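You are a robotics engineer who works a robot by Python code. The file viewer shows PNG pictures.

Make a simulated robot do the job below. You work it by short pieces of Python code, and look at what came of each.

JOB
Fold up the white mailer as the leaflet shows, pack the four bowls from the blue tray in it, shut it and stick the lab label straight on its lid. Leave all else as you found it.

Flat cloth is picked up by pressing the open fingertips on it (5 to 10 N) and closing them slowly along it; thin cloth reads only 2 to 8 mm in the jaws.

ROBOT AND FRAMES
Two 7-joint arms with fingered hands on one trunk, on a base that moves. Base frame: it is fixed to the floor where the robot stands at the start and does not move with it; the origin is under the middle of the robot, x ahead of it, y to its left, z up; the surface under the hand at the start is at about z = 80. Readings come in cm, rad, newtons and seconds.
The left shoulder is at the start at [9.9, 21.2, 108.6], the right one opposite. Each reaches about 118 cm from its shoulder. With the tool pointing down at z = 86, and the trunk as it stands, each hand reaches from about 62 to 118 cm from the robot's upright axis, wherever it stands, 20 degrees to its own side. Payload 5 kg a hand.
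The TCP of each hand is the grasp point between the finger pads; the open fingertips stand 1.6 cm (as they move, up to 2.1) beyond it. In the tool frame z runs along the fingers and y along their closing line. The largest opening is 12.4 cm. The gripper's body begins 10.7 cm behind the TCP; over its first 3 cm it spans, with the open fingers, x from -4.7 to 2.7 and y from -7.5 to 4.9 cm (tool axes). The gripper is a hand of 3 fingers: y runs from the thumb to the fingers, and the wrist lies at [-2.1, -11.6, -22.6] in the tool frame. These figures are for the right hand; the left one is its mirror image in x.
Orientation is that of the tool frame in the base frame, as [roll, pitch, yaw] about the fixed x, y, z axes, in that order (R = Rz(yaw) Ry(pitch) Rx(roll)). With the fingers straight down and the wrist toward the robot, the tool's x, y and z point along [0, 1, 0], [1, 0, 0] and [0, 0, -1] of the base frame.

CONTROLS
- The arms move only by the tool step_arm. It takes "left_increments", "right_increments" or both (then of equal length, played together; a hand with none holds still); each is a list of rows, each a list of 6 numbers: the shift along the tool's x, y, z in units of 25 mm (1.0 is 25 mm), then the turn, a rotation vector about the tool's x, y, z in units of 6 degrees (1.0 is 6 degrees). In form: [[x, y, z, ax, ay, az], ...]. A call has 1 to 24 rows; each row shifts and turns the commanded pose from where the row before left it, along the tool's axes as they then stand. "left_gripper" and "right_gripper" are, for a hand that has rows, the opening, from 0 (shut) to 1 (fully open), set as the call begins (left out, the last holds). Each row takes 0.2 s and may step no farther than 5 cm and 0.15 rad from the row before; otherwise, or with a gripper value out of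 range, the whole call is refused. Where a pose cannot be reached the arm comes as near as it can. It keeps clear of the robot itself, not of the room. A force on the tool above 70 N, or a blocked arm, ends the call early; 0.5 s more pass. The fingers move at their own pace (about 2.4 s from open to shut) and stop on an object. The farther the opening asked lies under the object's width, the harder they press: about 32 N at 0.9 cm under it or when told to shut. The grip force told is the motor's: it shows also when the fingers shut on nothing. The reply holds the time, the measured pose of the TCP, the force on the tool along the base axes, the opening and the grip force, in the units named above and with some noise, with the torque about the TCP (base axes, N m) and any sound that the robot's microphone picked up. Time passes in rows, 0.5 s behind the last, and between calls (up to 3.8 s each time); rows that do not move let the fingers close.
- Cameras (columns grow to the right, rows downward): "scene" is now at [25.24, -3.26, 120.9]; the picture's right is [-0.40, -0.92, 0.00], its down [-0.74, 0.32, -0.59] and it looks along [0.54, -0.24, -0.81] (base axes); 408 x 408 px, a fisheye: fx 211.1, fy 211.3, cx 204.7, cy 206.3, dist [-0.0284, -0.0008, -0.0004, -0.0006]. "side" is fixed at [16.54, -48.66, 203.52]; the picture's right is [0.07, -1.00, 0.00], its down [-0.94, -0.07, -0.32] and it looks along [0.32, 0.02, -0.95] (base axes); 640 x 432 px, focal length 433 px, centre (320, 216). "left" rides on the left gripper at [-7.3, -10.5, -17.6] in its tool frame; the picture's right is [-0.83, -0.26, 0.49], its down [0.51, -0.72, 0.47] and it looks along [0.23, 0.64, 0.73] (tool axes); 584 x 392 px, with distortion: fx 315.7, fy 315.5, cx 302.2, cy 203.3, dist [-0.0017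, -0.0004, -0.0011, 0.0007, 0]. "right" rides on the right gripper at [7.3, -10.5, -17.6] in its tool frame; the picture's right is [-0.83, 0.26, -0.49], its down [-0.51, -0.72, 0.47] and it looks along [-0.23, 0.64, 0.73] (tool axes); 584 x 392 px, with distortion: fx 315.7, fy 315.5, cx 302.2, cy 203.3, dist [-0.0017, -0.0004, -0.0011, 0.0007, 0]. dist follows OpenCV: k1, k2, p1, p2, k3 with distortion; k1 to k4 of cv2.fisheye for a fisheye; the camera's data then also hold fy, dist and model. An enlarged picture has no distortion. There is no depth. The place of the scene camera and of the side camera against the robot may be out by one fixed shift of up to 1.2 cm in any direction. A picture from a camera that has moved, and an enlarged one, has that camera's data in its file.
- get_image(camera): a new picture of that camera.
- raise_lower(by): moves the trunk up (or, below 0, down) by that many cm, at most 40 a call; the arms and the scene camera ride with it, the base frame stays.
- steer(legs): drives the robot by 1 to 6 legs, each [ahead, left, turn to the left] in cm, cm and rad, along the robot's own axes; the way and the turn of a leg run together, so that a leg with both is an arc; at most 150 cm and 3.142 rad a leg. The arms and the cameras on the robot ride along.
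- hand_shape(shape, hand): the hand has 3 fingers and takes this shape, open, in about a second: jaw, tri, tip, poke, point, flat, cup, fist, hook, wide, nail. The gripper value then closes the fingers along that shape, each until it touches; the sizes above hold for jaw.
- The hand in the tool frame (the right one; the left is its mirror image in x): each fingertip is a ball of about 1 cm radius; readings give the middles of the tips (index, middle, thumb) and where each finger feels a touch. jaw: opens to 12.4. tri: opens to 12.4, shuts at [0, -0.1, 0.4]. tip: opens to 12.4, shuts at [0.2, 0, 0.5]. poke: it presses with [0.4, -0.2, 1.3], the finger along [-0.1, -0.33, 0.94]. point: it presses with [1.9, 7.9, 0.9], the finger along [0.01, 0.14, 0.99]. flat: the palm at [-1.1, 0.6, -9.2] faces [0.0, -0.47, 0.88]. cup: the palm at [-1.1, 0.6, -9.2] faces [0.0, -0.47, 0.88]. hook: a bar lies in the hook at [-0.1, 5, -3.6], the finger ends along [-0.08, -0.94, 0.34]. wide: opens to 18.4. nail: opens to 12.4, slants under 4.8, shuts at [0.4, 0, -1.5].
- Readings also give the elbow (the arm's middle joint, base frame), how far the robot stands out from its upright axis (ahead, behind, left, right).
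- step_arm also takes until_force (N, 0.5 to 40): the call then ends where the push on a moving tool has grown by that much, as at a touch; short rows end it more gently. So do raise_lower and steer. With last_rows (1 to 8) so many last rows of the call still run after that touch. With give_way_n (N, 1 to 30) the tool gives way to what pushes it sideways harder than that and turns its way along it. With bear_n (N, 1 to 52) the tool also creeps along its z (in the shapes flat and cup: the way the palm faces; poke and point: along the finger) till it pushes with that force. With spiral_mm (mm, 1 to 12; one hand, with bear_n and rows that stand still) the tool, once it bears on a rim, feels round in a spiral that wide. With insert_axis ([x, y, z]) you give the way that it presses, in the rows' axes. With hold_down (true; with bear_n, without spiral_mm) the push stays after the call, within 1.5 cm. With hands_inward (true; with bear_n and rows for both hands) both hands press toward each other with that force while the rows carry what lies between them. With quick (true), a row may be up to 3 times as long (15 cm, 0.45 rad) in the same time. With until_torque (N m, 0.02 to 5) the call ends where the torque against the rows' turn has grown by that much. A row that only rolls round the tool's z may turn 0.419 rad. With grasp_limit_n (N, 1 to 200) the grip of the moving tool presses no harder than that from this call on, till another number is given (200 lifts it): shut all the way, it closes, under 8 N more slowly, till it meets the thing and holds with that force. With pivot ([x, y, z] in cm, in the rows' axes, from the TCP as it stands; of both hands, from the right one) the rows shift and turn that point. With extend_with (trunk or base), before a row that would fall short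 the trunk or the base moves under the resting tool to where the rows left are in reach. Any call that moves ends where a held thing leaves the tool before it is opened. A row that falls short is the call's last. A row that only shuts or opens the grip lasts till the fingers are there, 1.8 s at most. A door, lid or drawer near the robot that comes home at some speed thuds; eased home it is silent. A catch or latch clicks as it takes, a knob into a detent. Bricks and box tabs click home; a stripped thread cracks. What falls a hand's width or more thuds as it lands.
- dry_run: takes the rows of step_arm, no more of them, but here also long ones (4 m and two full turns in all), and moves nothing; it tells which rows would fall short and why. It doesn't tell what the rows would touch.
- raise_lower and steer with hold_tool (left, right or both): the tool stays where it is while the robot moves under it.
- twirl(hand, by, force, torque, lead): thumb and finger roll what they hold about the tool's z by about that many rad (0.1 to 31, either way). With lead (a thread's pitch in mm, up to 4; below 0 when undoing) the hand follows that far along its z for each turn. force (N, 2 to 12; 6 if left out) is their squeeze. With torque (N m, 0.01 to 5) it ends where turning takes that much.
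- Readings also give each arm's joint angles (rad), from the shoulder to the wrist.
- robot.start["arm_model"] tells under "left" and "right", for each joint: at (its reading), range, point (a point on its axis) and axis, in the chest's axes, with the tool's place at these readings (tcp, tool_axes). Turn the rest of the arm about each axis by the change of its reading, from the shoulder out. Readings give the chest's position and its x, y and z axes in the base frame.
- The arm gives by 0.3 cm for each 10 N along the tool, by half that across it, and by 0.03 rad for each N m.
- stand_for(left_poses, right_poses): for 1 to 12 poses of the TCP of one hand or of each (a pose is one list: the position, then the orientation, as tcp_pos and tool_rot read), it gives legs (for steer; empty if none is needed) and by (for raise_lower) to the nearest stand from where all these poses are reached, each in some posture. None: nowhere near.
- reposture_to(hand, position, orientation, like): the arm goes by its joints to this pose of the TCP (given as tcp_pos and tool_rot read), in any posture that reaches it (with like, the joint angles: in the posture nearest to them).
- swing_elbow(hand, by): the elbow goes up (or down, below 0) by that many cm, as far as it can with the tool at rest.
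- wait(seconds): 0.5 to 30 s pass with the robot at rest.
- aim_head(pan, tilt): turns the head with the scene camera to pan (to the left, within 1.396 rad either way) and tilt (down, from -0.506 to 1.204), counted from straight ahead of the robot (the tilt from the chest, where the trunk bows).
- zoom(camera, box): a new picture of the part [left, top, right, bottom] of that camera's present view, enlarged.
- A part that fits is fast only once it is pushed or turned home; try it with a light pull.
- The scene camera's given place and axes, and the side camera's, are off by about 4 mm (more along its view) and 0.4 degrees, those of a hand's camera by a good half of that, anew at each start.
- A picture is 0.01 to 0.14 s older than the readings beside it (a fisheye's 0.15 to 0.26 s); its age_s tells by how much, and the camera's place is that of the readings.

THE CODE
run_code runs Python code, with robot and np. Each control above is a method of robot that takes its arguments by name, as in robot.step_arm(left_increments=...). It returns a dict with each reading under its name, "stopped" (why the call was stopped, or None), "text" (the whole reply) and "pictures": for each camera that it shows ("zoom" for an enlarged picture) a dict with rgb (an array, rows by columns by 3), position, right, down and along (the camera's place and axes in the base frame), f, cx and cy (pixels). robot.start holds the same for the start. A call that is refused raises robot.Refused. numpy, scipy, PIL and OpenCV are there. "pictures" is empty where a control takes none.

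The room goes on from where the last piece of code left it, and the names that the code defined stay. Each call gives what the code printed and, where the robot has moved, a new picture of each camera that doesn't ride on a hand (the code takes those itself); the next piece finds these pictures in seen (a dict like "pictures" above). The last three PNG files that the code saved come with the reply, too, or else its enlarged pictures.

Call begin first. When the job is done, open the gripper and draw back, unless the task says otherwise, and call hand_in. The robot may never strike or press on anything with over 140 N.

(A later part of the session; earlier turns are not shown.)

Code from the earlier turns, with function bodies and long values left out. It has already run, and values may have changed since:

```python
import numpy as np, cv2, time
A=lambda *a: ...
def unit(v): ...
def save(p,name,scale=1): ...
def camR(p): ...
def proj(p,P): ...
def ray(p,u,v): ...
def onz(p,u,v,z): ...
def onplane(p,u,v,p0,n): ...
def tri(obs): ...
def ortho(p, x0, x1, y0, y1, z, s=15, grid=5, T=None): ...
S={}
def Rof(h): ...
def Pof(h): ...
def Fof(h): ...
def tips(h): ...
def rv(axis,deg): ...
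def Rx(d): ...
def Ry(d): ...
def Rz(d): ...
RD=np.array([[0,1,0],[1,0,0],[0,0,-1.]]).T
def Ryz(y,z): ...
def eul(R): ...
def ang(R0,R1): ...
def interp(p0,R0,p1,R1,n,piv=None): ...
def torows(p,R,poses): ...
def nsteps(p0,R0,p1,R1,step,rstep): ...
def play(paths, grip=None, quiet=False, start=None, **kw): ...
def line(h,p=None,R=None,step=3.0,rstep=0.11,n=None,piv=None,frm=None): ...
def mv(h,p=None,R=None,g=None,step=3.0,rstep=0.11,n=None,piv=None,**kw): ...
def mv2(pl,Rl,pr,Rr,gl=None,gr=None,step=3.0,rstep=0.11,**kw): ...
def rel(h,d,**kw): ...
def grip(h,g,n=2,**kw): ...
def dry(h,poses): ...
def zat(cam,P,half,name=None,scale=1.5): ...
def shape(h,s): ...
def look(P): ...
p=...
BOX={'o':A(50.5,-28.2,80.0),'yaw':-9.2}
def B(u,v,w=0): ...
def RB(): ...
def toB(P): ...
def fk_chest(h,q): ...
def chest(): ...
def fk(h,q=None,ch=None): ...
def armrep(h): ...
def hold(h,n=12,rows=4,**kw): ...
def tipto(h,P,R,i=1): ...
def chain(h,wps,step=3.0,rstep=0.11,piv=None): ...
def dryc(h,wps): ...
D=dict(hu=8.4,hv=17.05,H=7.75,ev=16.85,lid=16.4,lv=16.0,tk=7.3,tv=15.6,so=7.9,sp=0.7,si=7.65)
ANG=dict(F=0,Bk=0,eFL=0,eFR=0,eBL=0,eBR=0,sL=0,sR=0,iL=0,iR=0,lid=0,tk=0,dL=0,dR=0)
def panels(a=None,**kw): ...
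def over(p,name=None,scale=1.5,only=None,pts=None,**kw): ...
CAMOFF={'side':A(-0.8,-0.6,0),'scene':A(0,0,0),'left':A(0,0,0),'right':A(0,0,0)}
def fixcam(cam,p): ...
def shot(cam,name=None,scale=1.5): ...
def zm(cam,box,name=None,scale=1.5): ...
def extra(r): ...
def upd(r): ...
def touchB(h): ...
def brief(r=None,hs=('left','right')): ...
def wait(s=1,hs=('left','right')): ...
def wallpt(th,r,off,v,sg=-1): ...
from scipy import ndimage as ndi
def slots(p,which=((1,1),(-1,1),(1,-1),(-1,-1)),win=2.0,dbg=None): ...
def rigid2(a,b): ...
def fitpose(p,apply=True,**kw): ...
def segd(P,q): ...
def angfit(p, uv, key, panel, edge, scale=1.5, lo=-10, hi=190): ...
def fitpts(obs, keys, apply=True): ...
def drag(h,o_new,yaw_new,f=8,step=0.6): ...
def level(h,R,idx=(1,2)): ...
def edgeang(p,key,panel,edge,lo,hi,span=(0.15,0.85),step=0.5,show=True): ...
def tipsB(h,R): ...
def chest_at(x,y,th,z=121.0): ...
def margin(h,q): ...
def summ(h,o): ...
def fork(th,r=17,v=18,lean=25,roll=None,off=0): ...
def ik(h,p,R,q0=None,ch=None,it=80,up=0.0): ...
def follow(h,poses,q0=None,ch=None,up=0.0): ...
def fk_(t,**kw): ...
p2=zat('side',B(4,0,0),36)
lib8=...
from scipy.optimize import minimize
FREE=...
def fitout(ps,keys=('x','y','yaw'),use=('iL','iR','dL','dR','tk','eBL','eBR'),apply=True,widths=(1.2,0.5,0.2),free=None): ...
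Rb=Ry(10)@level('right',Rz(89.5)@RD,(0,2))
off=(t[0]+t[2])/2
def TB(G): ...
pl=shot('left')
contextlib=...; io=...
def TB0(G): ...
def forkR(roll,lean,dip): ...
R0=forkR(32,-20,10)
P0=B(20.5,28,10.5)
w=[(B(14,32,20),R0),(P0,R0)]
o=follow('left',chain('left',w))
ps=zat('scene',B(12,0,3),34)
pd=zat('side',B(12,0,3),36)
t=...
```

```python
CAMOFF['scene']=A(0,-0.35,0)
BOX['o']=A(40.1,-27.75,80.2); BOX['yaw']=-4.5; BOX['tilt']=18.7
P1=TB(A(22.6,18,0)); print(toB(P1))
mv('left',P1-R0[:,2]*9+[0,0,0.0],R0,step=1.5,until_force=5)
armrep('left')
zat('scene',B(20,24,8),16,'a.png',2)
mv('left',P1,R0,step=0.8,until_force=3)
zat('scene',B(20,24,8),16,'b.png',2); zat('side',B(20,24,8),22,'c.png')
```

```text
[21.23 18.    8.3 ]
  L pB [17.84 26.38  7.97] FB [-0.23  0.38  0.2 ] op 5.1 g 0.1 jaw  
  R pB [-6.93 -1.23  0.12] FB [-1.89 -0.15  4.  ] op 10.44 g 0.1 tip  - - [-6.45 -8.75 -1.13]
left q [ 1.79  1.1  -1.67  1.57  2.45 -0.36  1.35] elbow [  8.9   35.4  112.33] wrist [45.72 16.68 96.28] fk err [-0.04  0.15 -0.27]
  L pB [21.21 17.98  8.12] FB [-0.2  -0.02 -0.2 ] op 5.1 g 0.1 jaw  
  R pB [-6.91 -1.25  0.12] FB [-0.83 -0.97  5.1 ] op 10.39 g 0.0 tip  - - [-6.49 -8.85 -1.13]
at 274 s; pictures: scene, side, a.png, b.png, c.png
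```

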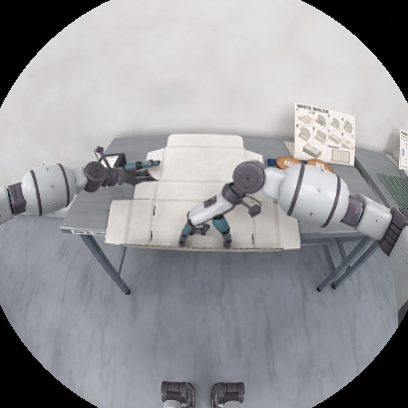

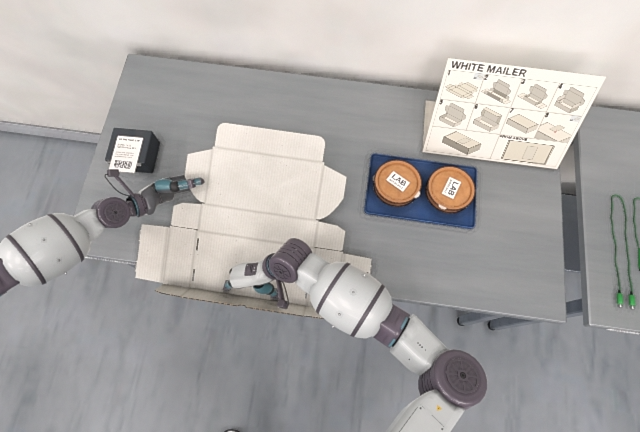

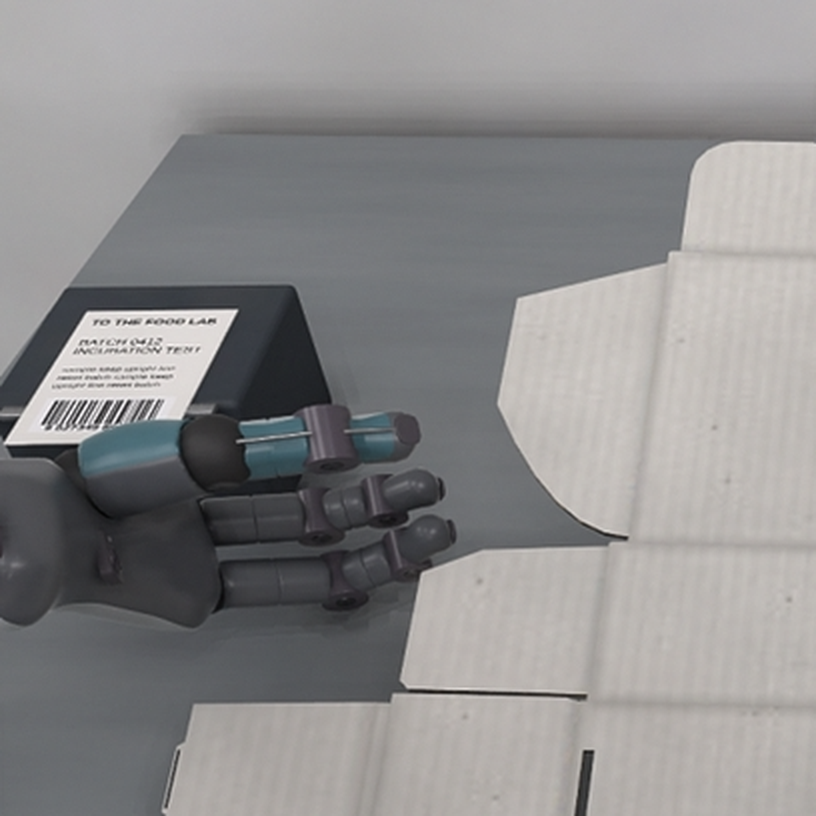

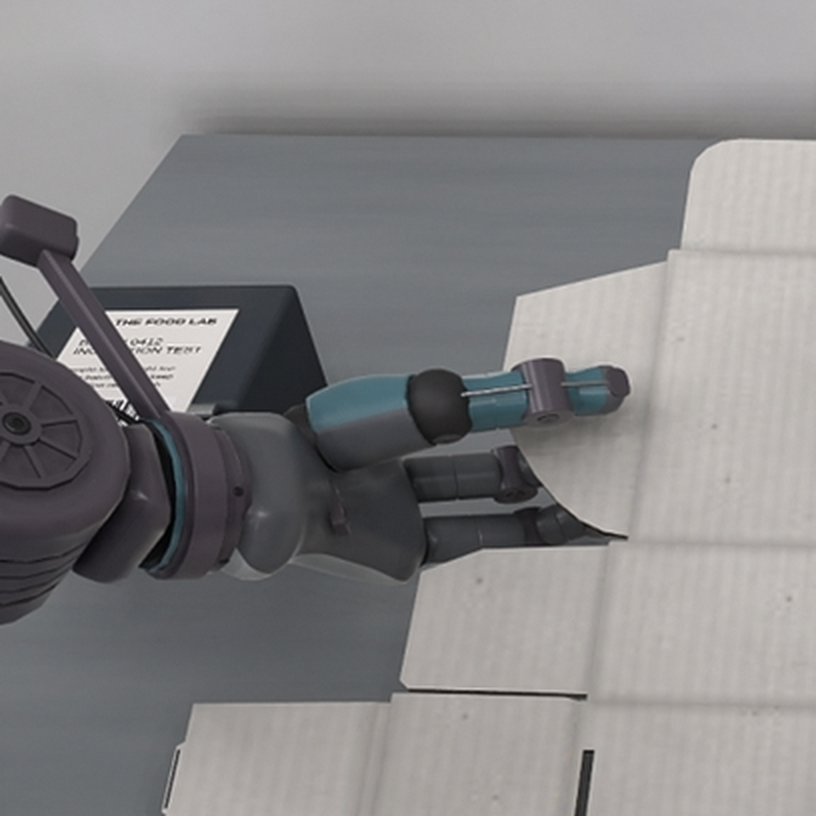

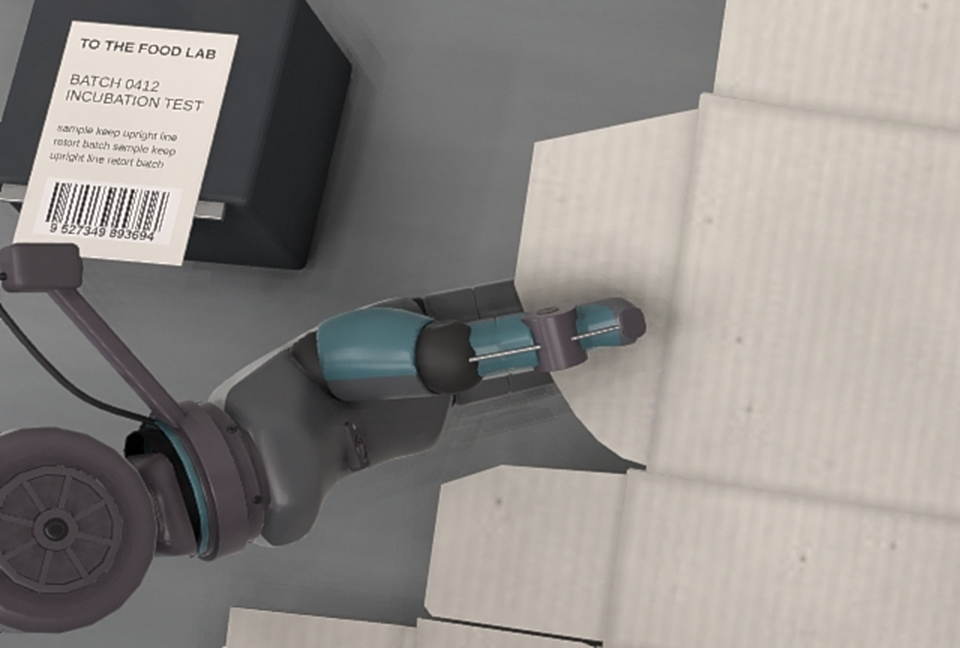

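```python
mv('right',Pof('right')+[0,0,1.6],step=0.2,quiet=True)
Rb=Ry(-10)@level('right',Rz(89.5)@RD,(0,2)); t=tipsB('right',Rb); off=(t[0]+t[2])/2
mv('right',Pof('right')+RB()@A(3,0,4),step=1.5,quiet=True)
mv('right',B(4.2,-1,5.5)-RB()@off,RB()@Rb,step=1.5)
mv('right',B(4.2,-1,0.5)-RB()@off,RB()@Rb,step=0.25,until_force=9); print(toB(tips('right')))
hold('right',20,rows=6)
BOX['tilt']=0; ANG['Bk']=22
ps=zat('scene',B(12,0,3),34); pd=zat('side',B(12,0,3),36)
fitout([ps,pd],keys=('x','y','yaw','Bk'),use=('iL','dL','dR','tk','eBL'))
over(ps,'a.png',2.2); over(pd,'b.png')
```

```text
L pB [21.33 18.14  8.12] FB [-1.    0.02 -0.4 ] op 5.18 g 0.2 jaw  [23.66 18.52  6.41] - -
  R pB [ 4.33 -1.13  5.65] FB [0.9  0.07 0.7 ] op 11.6 g 0.1 tip  
  > stopped in row 20 (right hand): the force on the tool changed by as much as was asked; the commanded pose now lies on the row's line, as far along as the tool got
  L pB [21.29 18.19  8.09] FB [ 0.77  0.36 -2.7 ] op 5.25 g 0.1 jaw  [23.58 18.53  6.17] - -
  R pB [ 4.24 -0.93  1.7 ] FB [0.11 1.11 8.1 ] op 10.55 g 0.0 tip  [4.09 6.24 0.35] - [ 3.55 -8.5   0.43]
[[ 4.4   5.4   1.29]
 [ 4.48 -1.43  7.55]
 [ 3.67 -7.92  1.41]]
  L pB [21.06 17.97  8.15] FBm [ 0.17  0.77 -2.81] op 5.25 g 0.0 jaw  [23.32 18.28  6.18] - -
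  R pB [ 4.12 -1.1   1.43] FBm [-3.82 -2.03 16.25] op 10.32 g 0.0 tip hold [4.06 5.83 0.14] - [ 3.51 -8.78 -0.04]
fit score 70 [ 39.78 -28.05  80.2 ] yaw -4.50 {'Bk': 22.0}
at 287 s; pictures: scene, side, a.png, b.png
```

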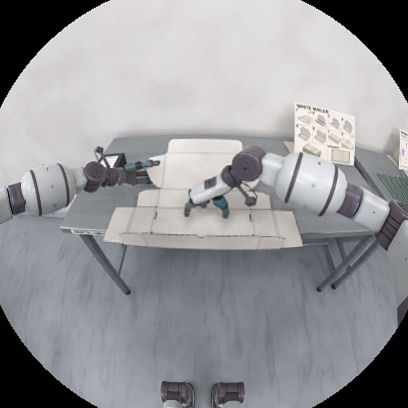

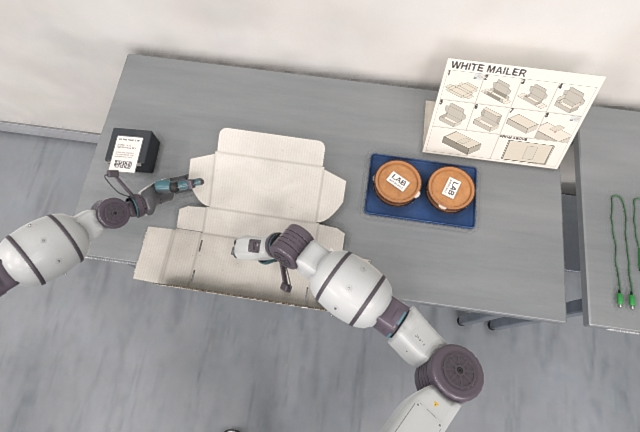

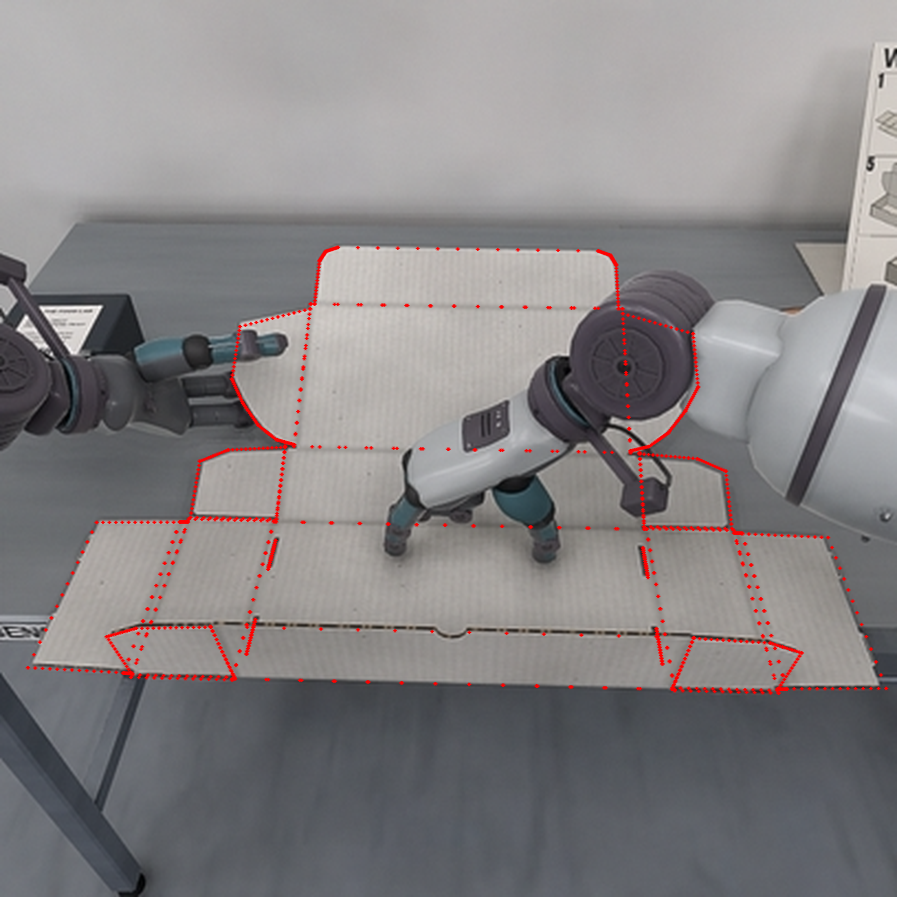

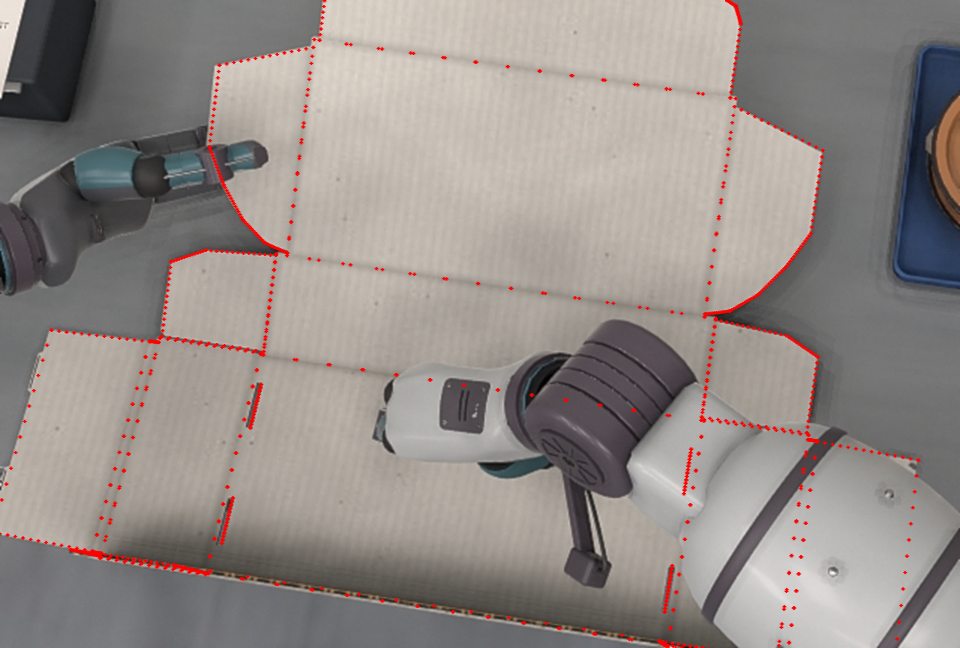

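```python
def forkpose(th,r=16.1,v=18.0):
    s=(th-22)/108; R=forkR(32+58*s,-20+45*s,10-10*s)
    t=np.radians(th); d=A(np.cos(t),0,np.sin(t)); n=A(-np.sin(t),0,np.cos(t))
    T=np.array(S['left_fingertips'])[:2]@R.T@RB()
    p=A(D['hu'],v,0)+(r-T[0]@d)*d+(-1.08-(T@n).max())*n-A(0,T[0][1],0)
    return TB0(p),R
print(toB(forkpose(22)[0]),toB(Pof('left')))
path=[forkpose(t) for t in np.arange(25,79,3.3)]
print(dry('left',path)); print(dry('left',[forkpose(t) for t in np.arange(25,136,8)]))
play({'left':path[:9]},until_force=8); play({'left':path[9:]},until_force=8); wait(1)
ANG['Bk']=78; armrep('left')
ps=zat('scene',B(8,0,12),36); pd=zat('side',B(8,0,10),36)
over(ps,'a.png',2.2); over(pd,'b.png')
```

```text
[21.23 17.63  7.71] [21.35 18.3   8.15]
every row is in reach
left fingertips at the last pose, as now bent (base frame): [[54.9, -11.1, 95.5], [53.8, -10.9, 93.4], [48.0, -11.0, 98.3]]
every row is in reach
left fingertips at the last pose, as now bent (base frame): [[41.6, -10.1, 94.3], [41.7, -9.1, 92.1], [34.3, -9.1, 93.7]]
  L pB [16.4  17.92 13.59] FB [ 3.41 -0.03 -1.3 ] op 5.15 g 0.1 jaw  [18.88 17.91 12.32] [17.36 17.56 10.47] -
  R pB [ 4.48 -0.71  1.5 ] FB [-2.06 -0.56 18.3 ] op 10.32 g 0.0 tip hold [4.41 6.22 0.09] - [ 3.93 -8.36  0.13]
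  L pB [ 9.77 18.41 16.39] FB [ 1.55  0.72 -0.4 ] op 5.22 g 0.0 jaw  - [11.36 18.23 13.37] -
  R pB [ 4.47 -0.57  1.49] FB [-1.62  1.48 19.6 ] op 10.42 g 0.1 tip hold [4.38 6.29 0.14] - [ 3.8  -8.45  0.19]
  L pB [ 9.77 18.42 16.41] FBm [2.53 0.3  0.42] op 5.22 g 0.0 jaw  - [11.48 18.2  13.46] -
  R pB [ 4.5  -0.56  1.48] FBm [-0.79  1.87 18.85] op 10.27 g 0.2 tip hold [4.34 6.4  0.07] - [ 3.79 -8.36  0.18]
left q [ 1.63  1.17 -1.36  1.81  2.33 -0.35  0.85] elbow [  5.13  37.24 110.52] wrist [ 40.68  12.2  102.03] fk err [0.15 0.1  0.01]
at 298 s; pictures: scene, side, a.png, b.png
```

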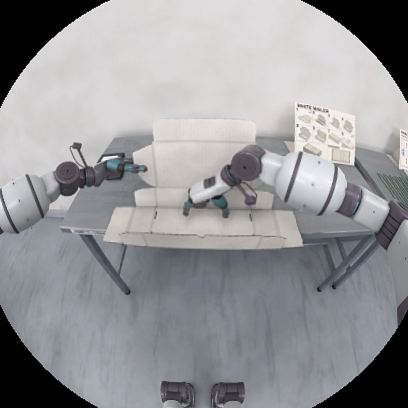

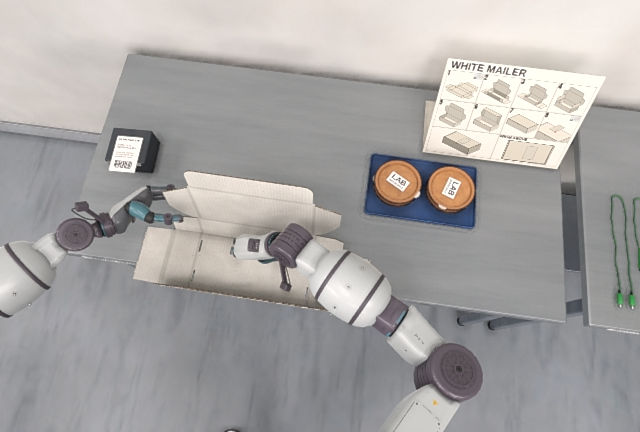

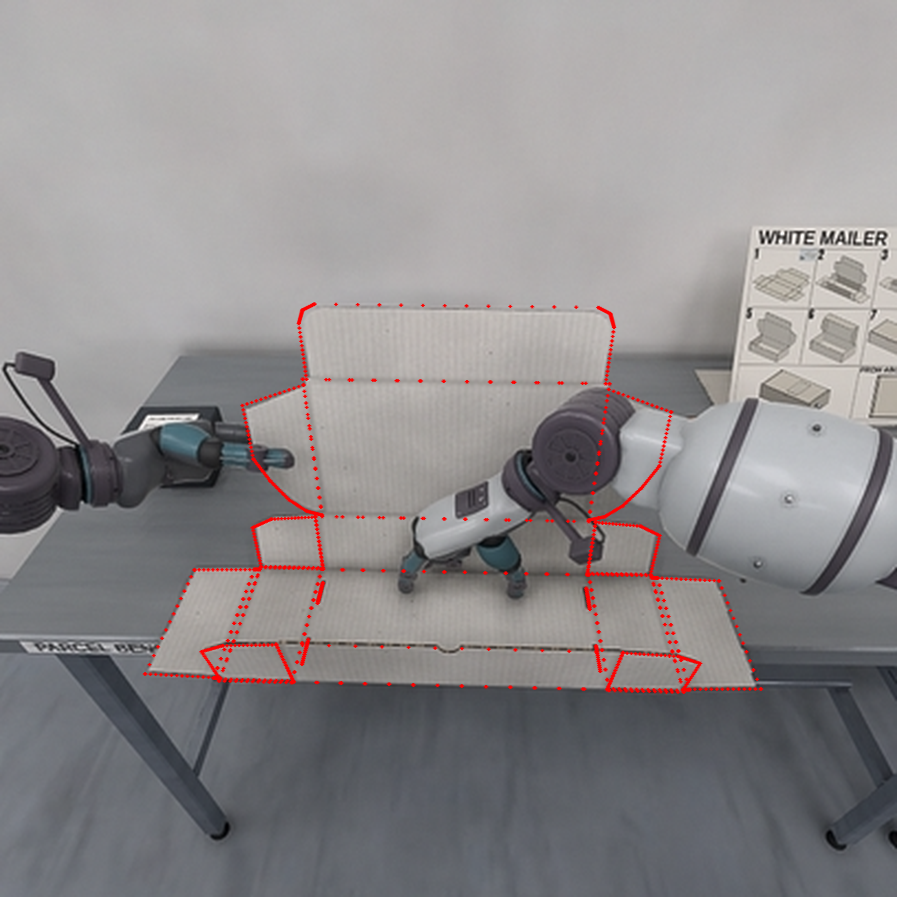

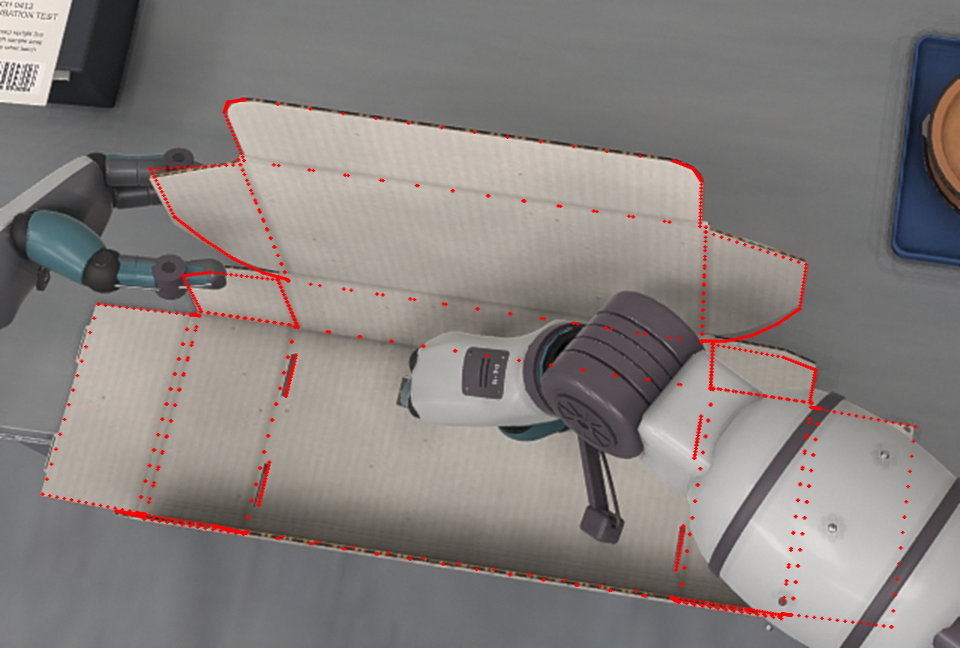

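```python
play({'left':[forkpose(t) for t in np.arange(75,54,-3.3)]},quiet=True)
mv('right',Pof('right')+[0,0,2],step=0.7,quiet=True)
mv('right',Pof('right')+RB()@A(-3,0,10),g=0.62,quiet=True)
Rb=Rz(29)@RD
mv('right',B(2.2,-30,11),RB()@Rb,quiet=True); print(S['right_fingertips'])
Rb=level('right',Rb,(0,2)); t=tipsB('right',Rb); off=(t[0]+t[2])/2
pd=zat('side',B(8,0,5),40); ANG['Bk']=54; fitout([pd],keys=('x','y','yaw','Bk'),use=('iL','dL','dR','tk','eBL'))
mv('right',B(2.2,-30,3)-RB()@off,RB()@Rb,quiet=True)
mv('right',B(2.2,-30,0.3)-RB()@off,RB()@Rb,step=0.25,until_force=5)
hold('right',27,rows=8); print(toB(tips('right'))); armrep('right')
ps=zat('scene',B(8,0,10),40); over(ps,'a.png',2.2); over(pd,'b.png')
```

```text
[[0.04, 4.79, 0.47], [-1.27, -0.43, -5.66], [0.0, -4.98, 0.39]]
fit score 53 [ 38.54 -28.04  80.2 ] yaw -1.46 {'Bk': 47.9}
  > stopped in row 10 (right hand): the force on the tool changed by as much as was asked; the commanded pose now lies on the row's line, as far along as the tool got
  L pB [17.66 17.24 14.04] FB [ 0.09  0.3  -1.  ] op 5.3 g 0.1 jaw  [20.27 17.04 12.91] - -
  R pB [  2.33 -29.88   1.63] FB [-0.39 -0.21  0.2 ] op 7.69 g 0.1 tip  - - [ -2.86 -32.11   0.01]
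  L pB [17.43 17.26 14.25] FBm [ 0.69 -0.29 -0.72] op 5.27 g 0.0 jaw  
  R pB [  2.43 -29.77   1.68] FBm [-0.64 -0.8  22.66] op 7.94 g 1.8 tip hold [  6.78 -26.84   0.14] - [ -2.68 -32.15   0.11]
[[  6.54 -27.43   1.07]
 [  2.61 -31.1    7.34]
 [ -1.91 -32.16   1.26]]
right q [ 1.59  1.22 -1.31  2.    1.13 -0.81  0.32] elbow [ -4.54 -91.11 110.98] wrist [ 30.76 -65.19 104.32] fk err [ 0.04 -0.05 -0.01]
at 312 s; pictures: scene, side, a.png, b.png
```

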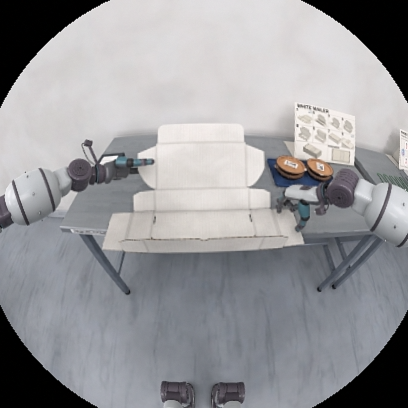

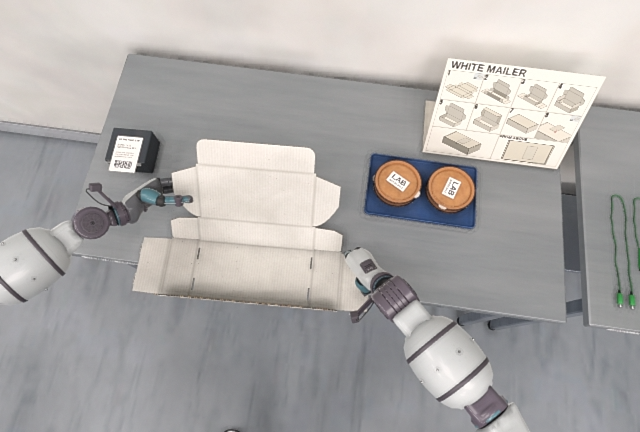

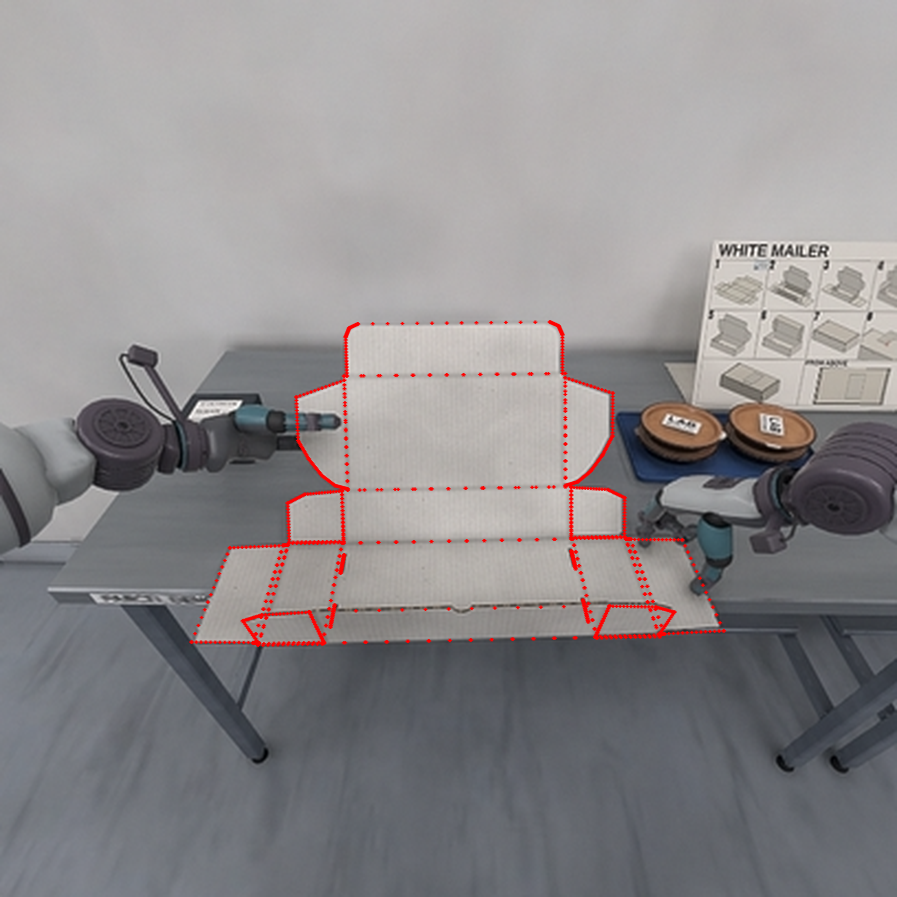

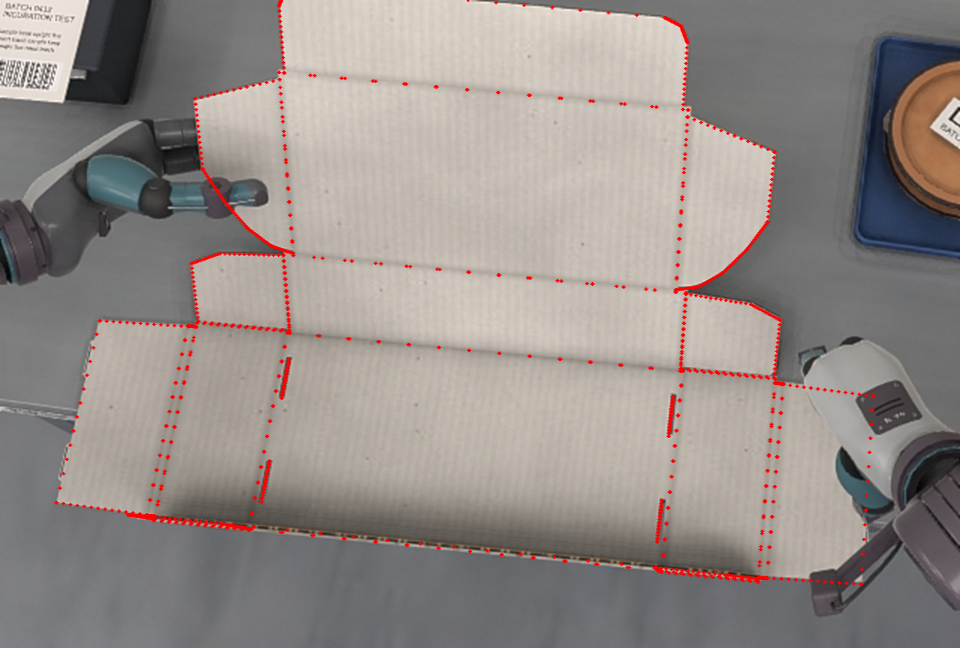

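```python
mv('left',*forkpose(46),step=0.5,quiet=True)
mv('right',Pof('right')+[0,0,2],step=0.7,quiet=True)
mv('right',Pof('right')+[0,0,10],g=1,quiet=True)
Rb=Ry(-14)@level('right',Rz(89.5)@RD,(0,2)); t=tipsB('right',Rb); off=(t[0]+t[2])/2; print(t)
w=[(B(-14,-8,13),RB()@Rb),(B(-13,0,2.5)-RB()@off,RB()@Rb)]
print(dryc('right',w)); play({'right':chain('right',w)},quiet=True)
pd=zat('side',B(8,0,5),40); fitout([pd],keys=('x','y','yaw','Bk'),use=('iL','iR','dL','dR','tk','eBL','eBR'))
mv('right',B(-9.6,0,2.0)-RB()@off,RB()@Rb,step=0.5,until_force=3)
BOX['o']=A(42.3,-28,80.2); BOX['yaw']=-3.6
pl_,Rl_=forkpose(46)
mv2(pl_,Rl_,B(-9.5,0,2.0)-RB()@off,RB()@Rb,step=0.4,rstep=0.02,until_force=4)
mv('right',Pof('right')+RB()@A(-3,0,0),step=1,quiet=True)
ps=zat('scene',B(8,0,10),40); pd=zat('side',B(8,0,5),40); fitout([pd],keys=('x','y','yaw','Bk'),use=('iL','iR','dL','dR','tk','eBL','eBR'))
over(ps,'a.png',2.2); over(pd,'b.png')
```

```text
[[ 0.1   7.02 -0.27]
 [-0.24 -0.52  5.78]
 [-0.   -7.16 -0.29]]
every row is in reach
right fingertips at the last pose, as now bent (base frame): [[25.9, -20.6, 82.9], [25.5, -28.1, 88.9], [25.5, -34.8, 82.8]]
fit score 48 [ 38.35 -28.1   80.2 ] yaw -0.61 {'Bk': 42.5}
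  L pB [17.97 17.5  12.41] FB [ 0.3 -0.2  0.3] op 5.27 g 0.0 jaw  
  R pB [-9.81 -0.05  2.52] FB [-2.1  -0.42  0.  ] op 11.8 g 0.2 tip  - [-8.1   3.88  6.37] -
  L pB [17.08 18.11 12.86] FB [-0.06 -0.61  0.8 ] op 5.26 g 0.0 jaw  - [17.89 17.85  9.81] -
  R pB [-9.54  0.11  2.26] FB [-1.12  0.33 -0.4 ] op 11.82 g 0.1 tip  - [-7.65  4.01  6.13] -
fit score 48 [ 42.8  -27.93  80.2 ] yaw -1.75 {'Bk': 46.5}
at 326 s; pictures: scene, side, a.png, b.png
```

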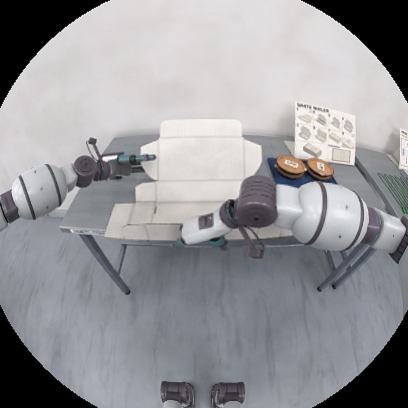

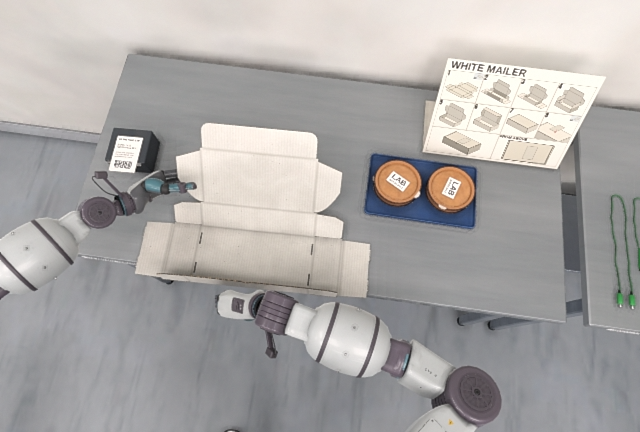

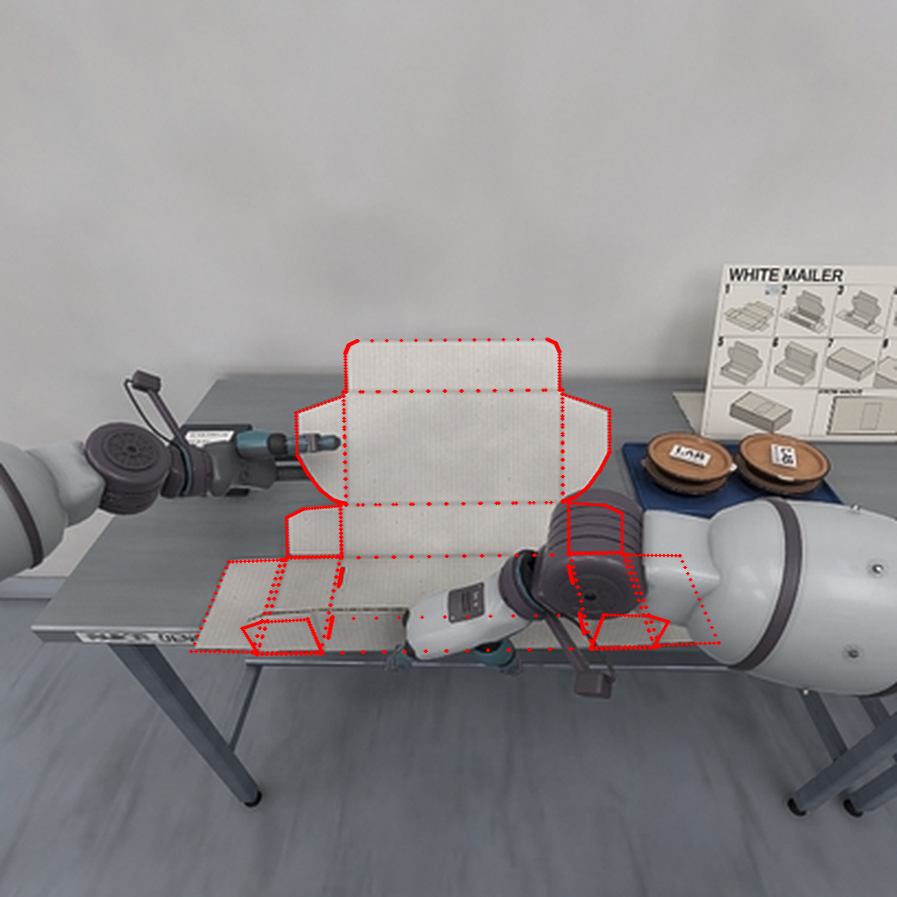

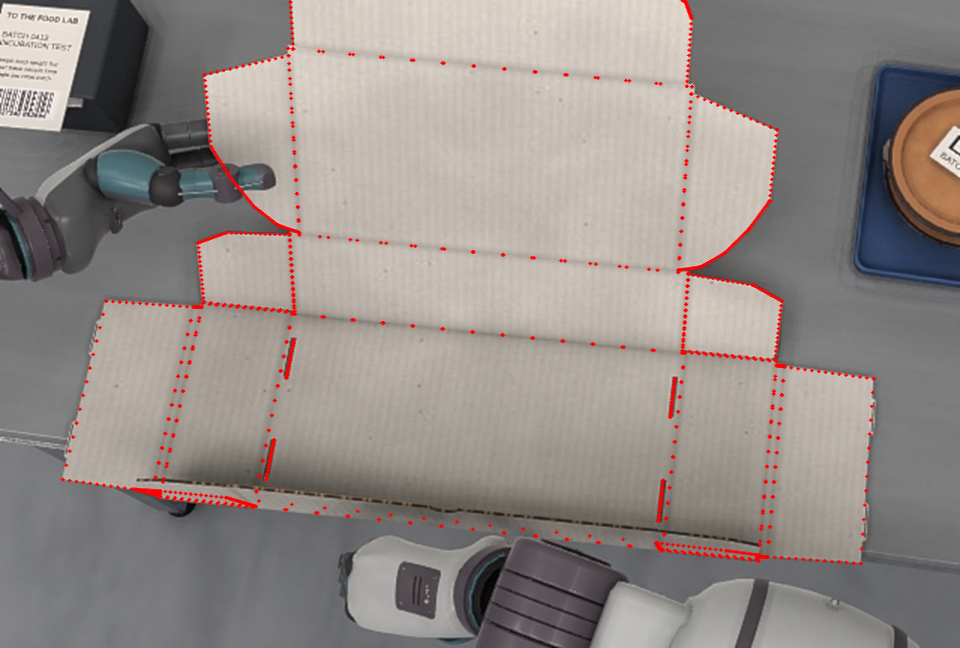

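```python
ANG['F']=93
Rb=Rz(18)@RD
play({'right':chain('right',[(B(-14,-8,14),Rof('right')),(B(-3,-29.5,13),RB()@Rb)])},grip={'right':0.85},quiet=True); print(S['right_fingertips'])
Rb=level('right',Rb,(0,2)); t=tipsB('right',Rb); off=(t[0]+t[2])/2
mv('right',B(0.5,-29.6,3)-RB()@off,RB()@Rb,quiet=True)
mv('right',B(0.5,-29.6,0.3)-RB()@off,RB()@Rb,step=0.25,until_force=5,quiet=True)
hold('right',26,rows=8); print(toB(tips('right')))
path=[forkpose(t) for t in np.arange(48,100,3.3)]
play({'left':path[:8]},until_force=8); play({'left':path[8:]},until_force=8)
ANG['Bk']=96
ps=zat('scene',B(8,0,10),40); pd=zat('side',B(4,0,5),40); fitout([pd,ps],keys=('x','y','yaw'),use=('iL','iR'))
over(ps,'a.png',2.2); over(pd,'b.png')
```

```text
[[0.09, 6.28, 0.5], [-1.32, -0.45, -5.72], [0.04, -6.23, 0.35]]
  > stopped in row 12 (right hand): the force on the tool changed by as much as was asked; the commanded pose now lies on the row's line, as far along as the tool got
  L pB [16.81 17.58 13.09] FBm [ 0.46 -0.23 -0.09] op 5.26 g 0.1 jaw  
  R pB [  0.74 -29.76   1.41] FBm [ 0.36  1.44 21.6 ] op 10.59 g 0.1 tip hold [  7.3  -27.17   0.08] - [ -6.26 -31.67   0.12]
[[  6.72 -27.77   0.91]
 [  0.71 -31.14   7.13]
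 [ -5.33 -31.69   1.02]]
  L pB [11.5  18.04 15.76] FB [ 1.58  0.55 -0.9 ] op 5.24 g 0.1 jaw  - [12.93 17.78 12.85] -
  R pB [  0.75 -29.58   1.46] FB [-1.21  0.26 27.7 ] op 10.64 g 3.6 tip hold [  6.89 -27.12   0.01] - [ -6.25 -31.52   0.14]
  L pB [ 4.57 18.54 16.46] FB [1.47 0.85 0.5 ] op 5.28 g 0.2 jaw  - [ 6.75 18.42 14.03] -
  R pB [  0.83 -29.55   1.45] FB [-1.43  0.86 26.4 ] op 10.36 g 1.7 tip hold [  7.09 -26.86   0.1 ] - [ -6.25 -31.65   0.11]
fit score 46 [ 40.6  -27.79  80.2 ] yaw 3.03 {}
at 343 s; pictures: scene, side, a.png, b.png
```

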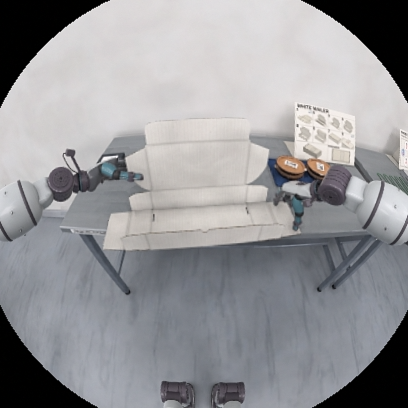

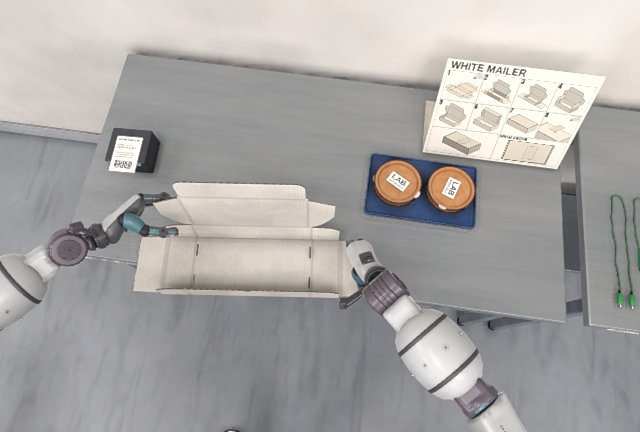

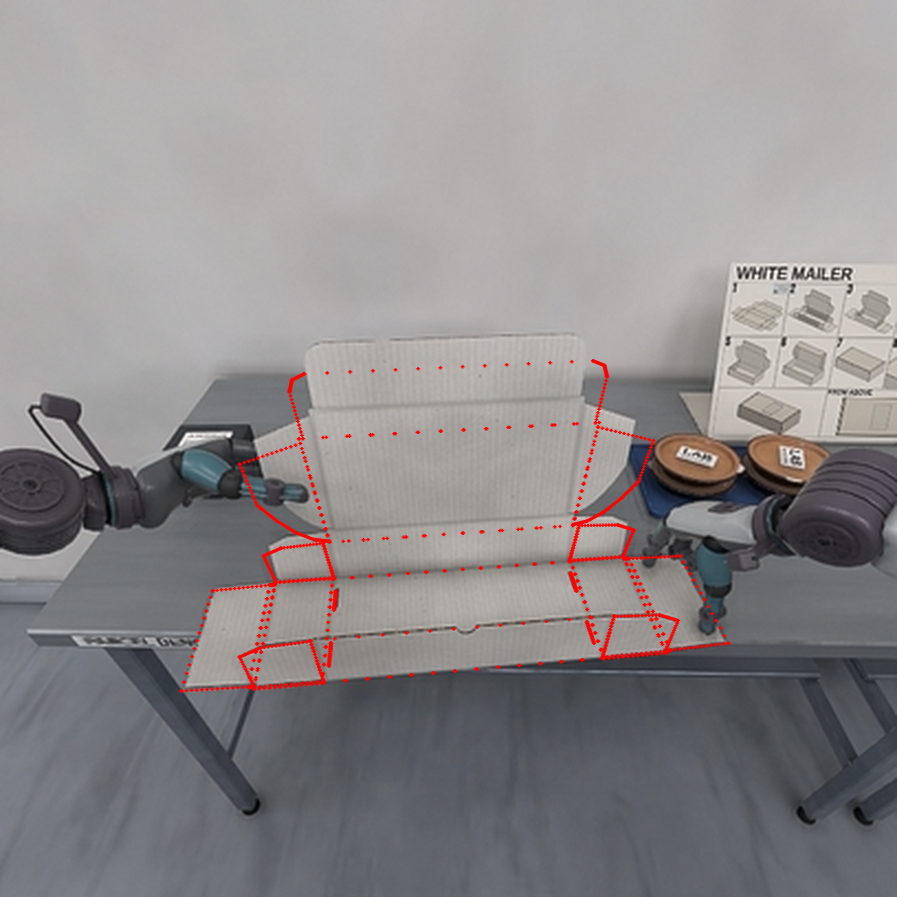

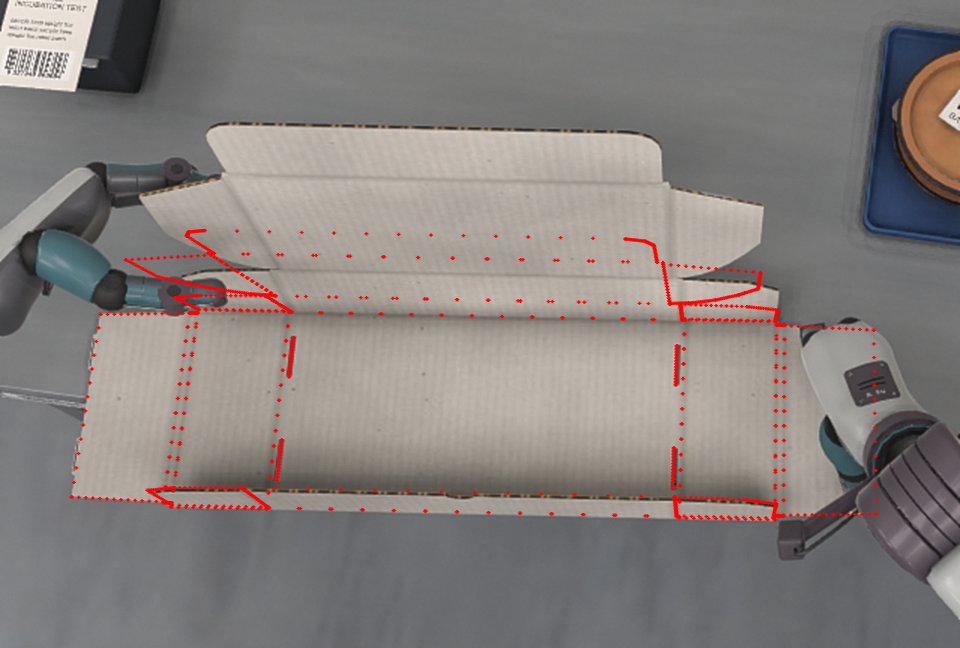

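```python
def pinchpose(th,r,v=18.3):
    roll=th if th<90 else 90+(th-90)*0.65
    s=(th-22)/108; R=forkR(roll,-20+48*s,0)
    t=np.radians(th); p=A(D['hu'],v,0)+r*A(np.cos(t),0,np.sin(t))
    return TB0(p),R
fitout([pd,ps],keys=('Bk','lid'),use=('dL','dR','tk','eBL','eBR'),widths=(3,1.5,0.6,0.2))
path=[pinchpose(t,18.5-3.5*(t-70)/60) for t in np.arange(70,134,4)]
print(dry('left',path)); o=follow('left',path); print(summ('left',o),toB(o[-1][3][3]),toB(o[-1][3][5]),o[-1][3][5])
play({'left':[forkpose(t) for t in (80,77,74,71,68)]},quiet=True)
p,R=pinchpose(68,18.5); T=np.array(S['left_fingertips']); p=p-R[:,1]*(T[:2,1].mean()-1.1)
mv('left',p,R,step=0.7,rstep=0.05)
ANG['Bk']=68;ANG['lid']=0
ps=zat('scene',B(8,0,10),40); pd=zat('side',B(4,0,5),40); fitout([pd,ps],keys=('x','y','yaw','Bk','lid'))
over(pd,'b.png'); zat('scene',B(14,20,16),16,'a.png',2)
```

```text
fit score 58 [ 40.6  -27.79  80.2 ] yaw 3.03 {'Bk': 80.9, 'lid': 1.9}
every row is in reach
left fingertips at the last pose, as now bent (base frame): [[41.6, -10.3, 93.7], [42.5, -9.1, 91.8], [35.3, -10.1, 89.9]]
err 0.0/0.00 marg 0.35 j4 elbz 95 wrz 94 [-49.62  67.42  15.22] [-15.46  39.21  14.24] [23.09 10.55 94.44]
Traceback (most recent call last):
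  File "code41", line 10, in <module>
    play({'left':[forkpose(t) for t in (80,77,74,71,68)]},quiet=True)
    ~~~~^^^^^^^^^^^^^^^^^^^^^^^^^^^^^^^^^^^^^^^^^^^^^^^^^^^^^^^^^^^^^
Refused: row 1 steps farther than a row can; nothing moved
at 343 s; pictures: scene, side
```

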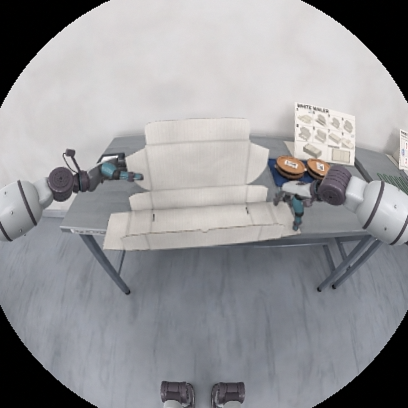

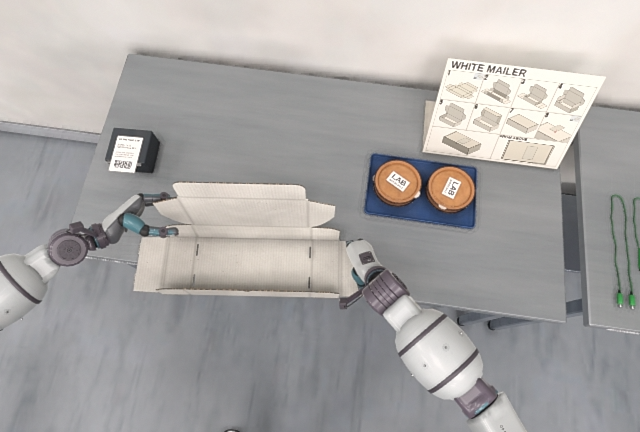

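```python
_play0=play
def play(paths,grip=None,quiet=False,**kw):
    hs=list(paths); n=max(len(paths[h]) for h in hs)
    ps={h:[(Pof(h),Rof(h))]+list(paths[h])+[paths[h][-1]]*(n-len(paths[h])) for h in hs}; out={h:[] for h in hs}
    for i in range(n):
        k=max(nsteps(*ps[h][i],*ps[h][i+1],4.5,0.135) for h in hs)
        for h in hs: out[h]+=interp(*ps[h][i],*ps[h][i+1],k)
    return _play0(out,grip=grip,quiet=quiet,**kw)
p,R=pinchpose(70,18.5); T=np.array(S['left_fingertips']); p=p-R[:,1]*(T[:2,1].mean()-1.1)
mv('left',p,R,step=0.5,rstep=0.04)
ANG['Bk']=70;ANG['lid']=0
ps=zat('scene',B(8,0,10),40); pd=zat('side',B(4,0,5),40); fitout([pd,ps],keys=('x','y','yaw','Bk','lid'))
th=ANG['Bk']+ANG['lid']*0.58
mv('left',*pinchpose(th,18.5),n=10,g=0.0,grasp_limit_n=6); grip('left',0,n=5)
over(pd,'b.png'); zat('scene',B(14,20,16),16,'a.png',2)
```

```text
L pB [12.56 18.27 18.2 ] FB [ 0.11  0.19 -0.7 ] op 5.28 g 0.2 jaw  - [14.54 17.8  15.69] -
  R pB [  0.57 -29.79   1.43] FB [ 0.17  1.39 26.5 ] op 10.37 g 0.4 tip hold [  7.09 -27.67   0.09] - [ -6.67 -31.32   0.03]
fit score 55 [ 41.07 -27.95  80.2 ] yaw 2.39 {'Bk': 70.7, 'lid': -1.7}
  L pB [14.86 18.36 17.4 ] FB [-0.28  0.51 -0.6 ] op 3.17 g 0.1 jaw  [17.76 17.75 17.4 ] - -
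  R pB [  0.43 -29.61   1.43] FB [-1.02  2.04 25.4 ] op 10.36 g 0.7 tip hold [  6.79 -27.45   0.11] - [ -6.78 -31.14   0.08]
  L pB [14.88 18.34 17.4 ] FBm [ 0.42  0.18 -0.4 ] op 2.71 g 6.0 jaw  [17.41 17.75 17.59] - -
  R pB [  0.44 -29.61   1.43] FBm [-0.43  1.55 26.03] op 10.36 g 0.3 tip hold [  6.94 -27.48   0.16] - [ -6.77 -31.17   0.04]
at 350 s; pictures: scene, side, b.png, a.png
```

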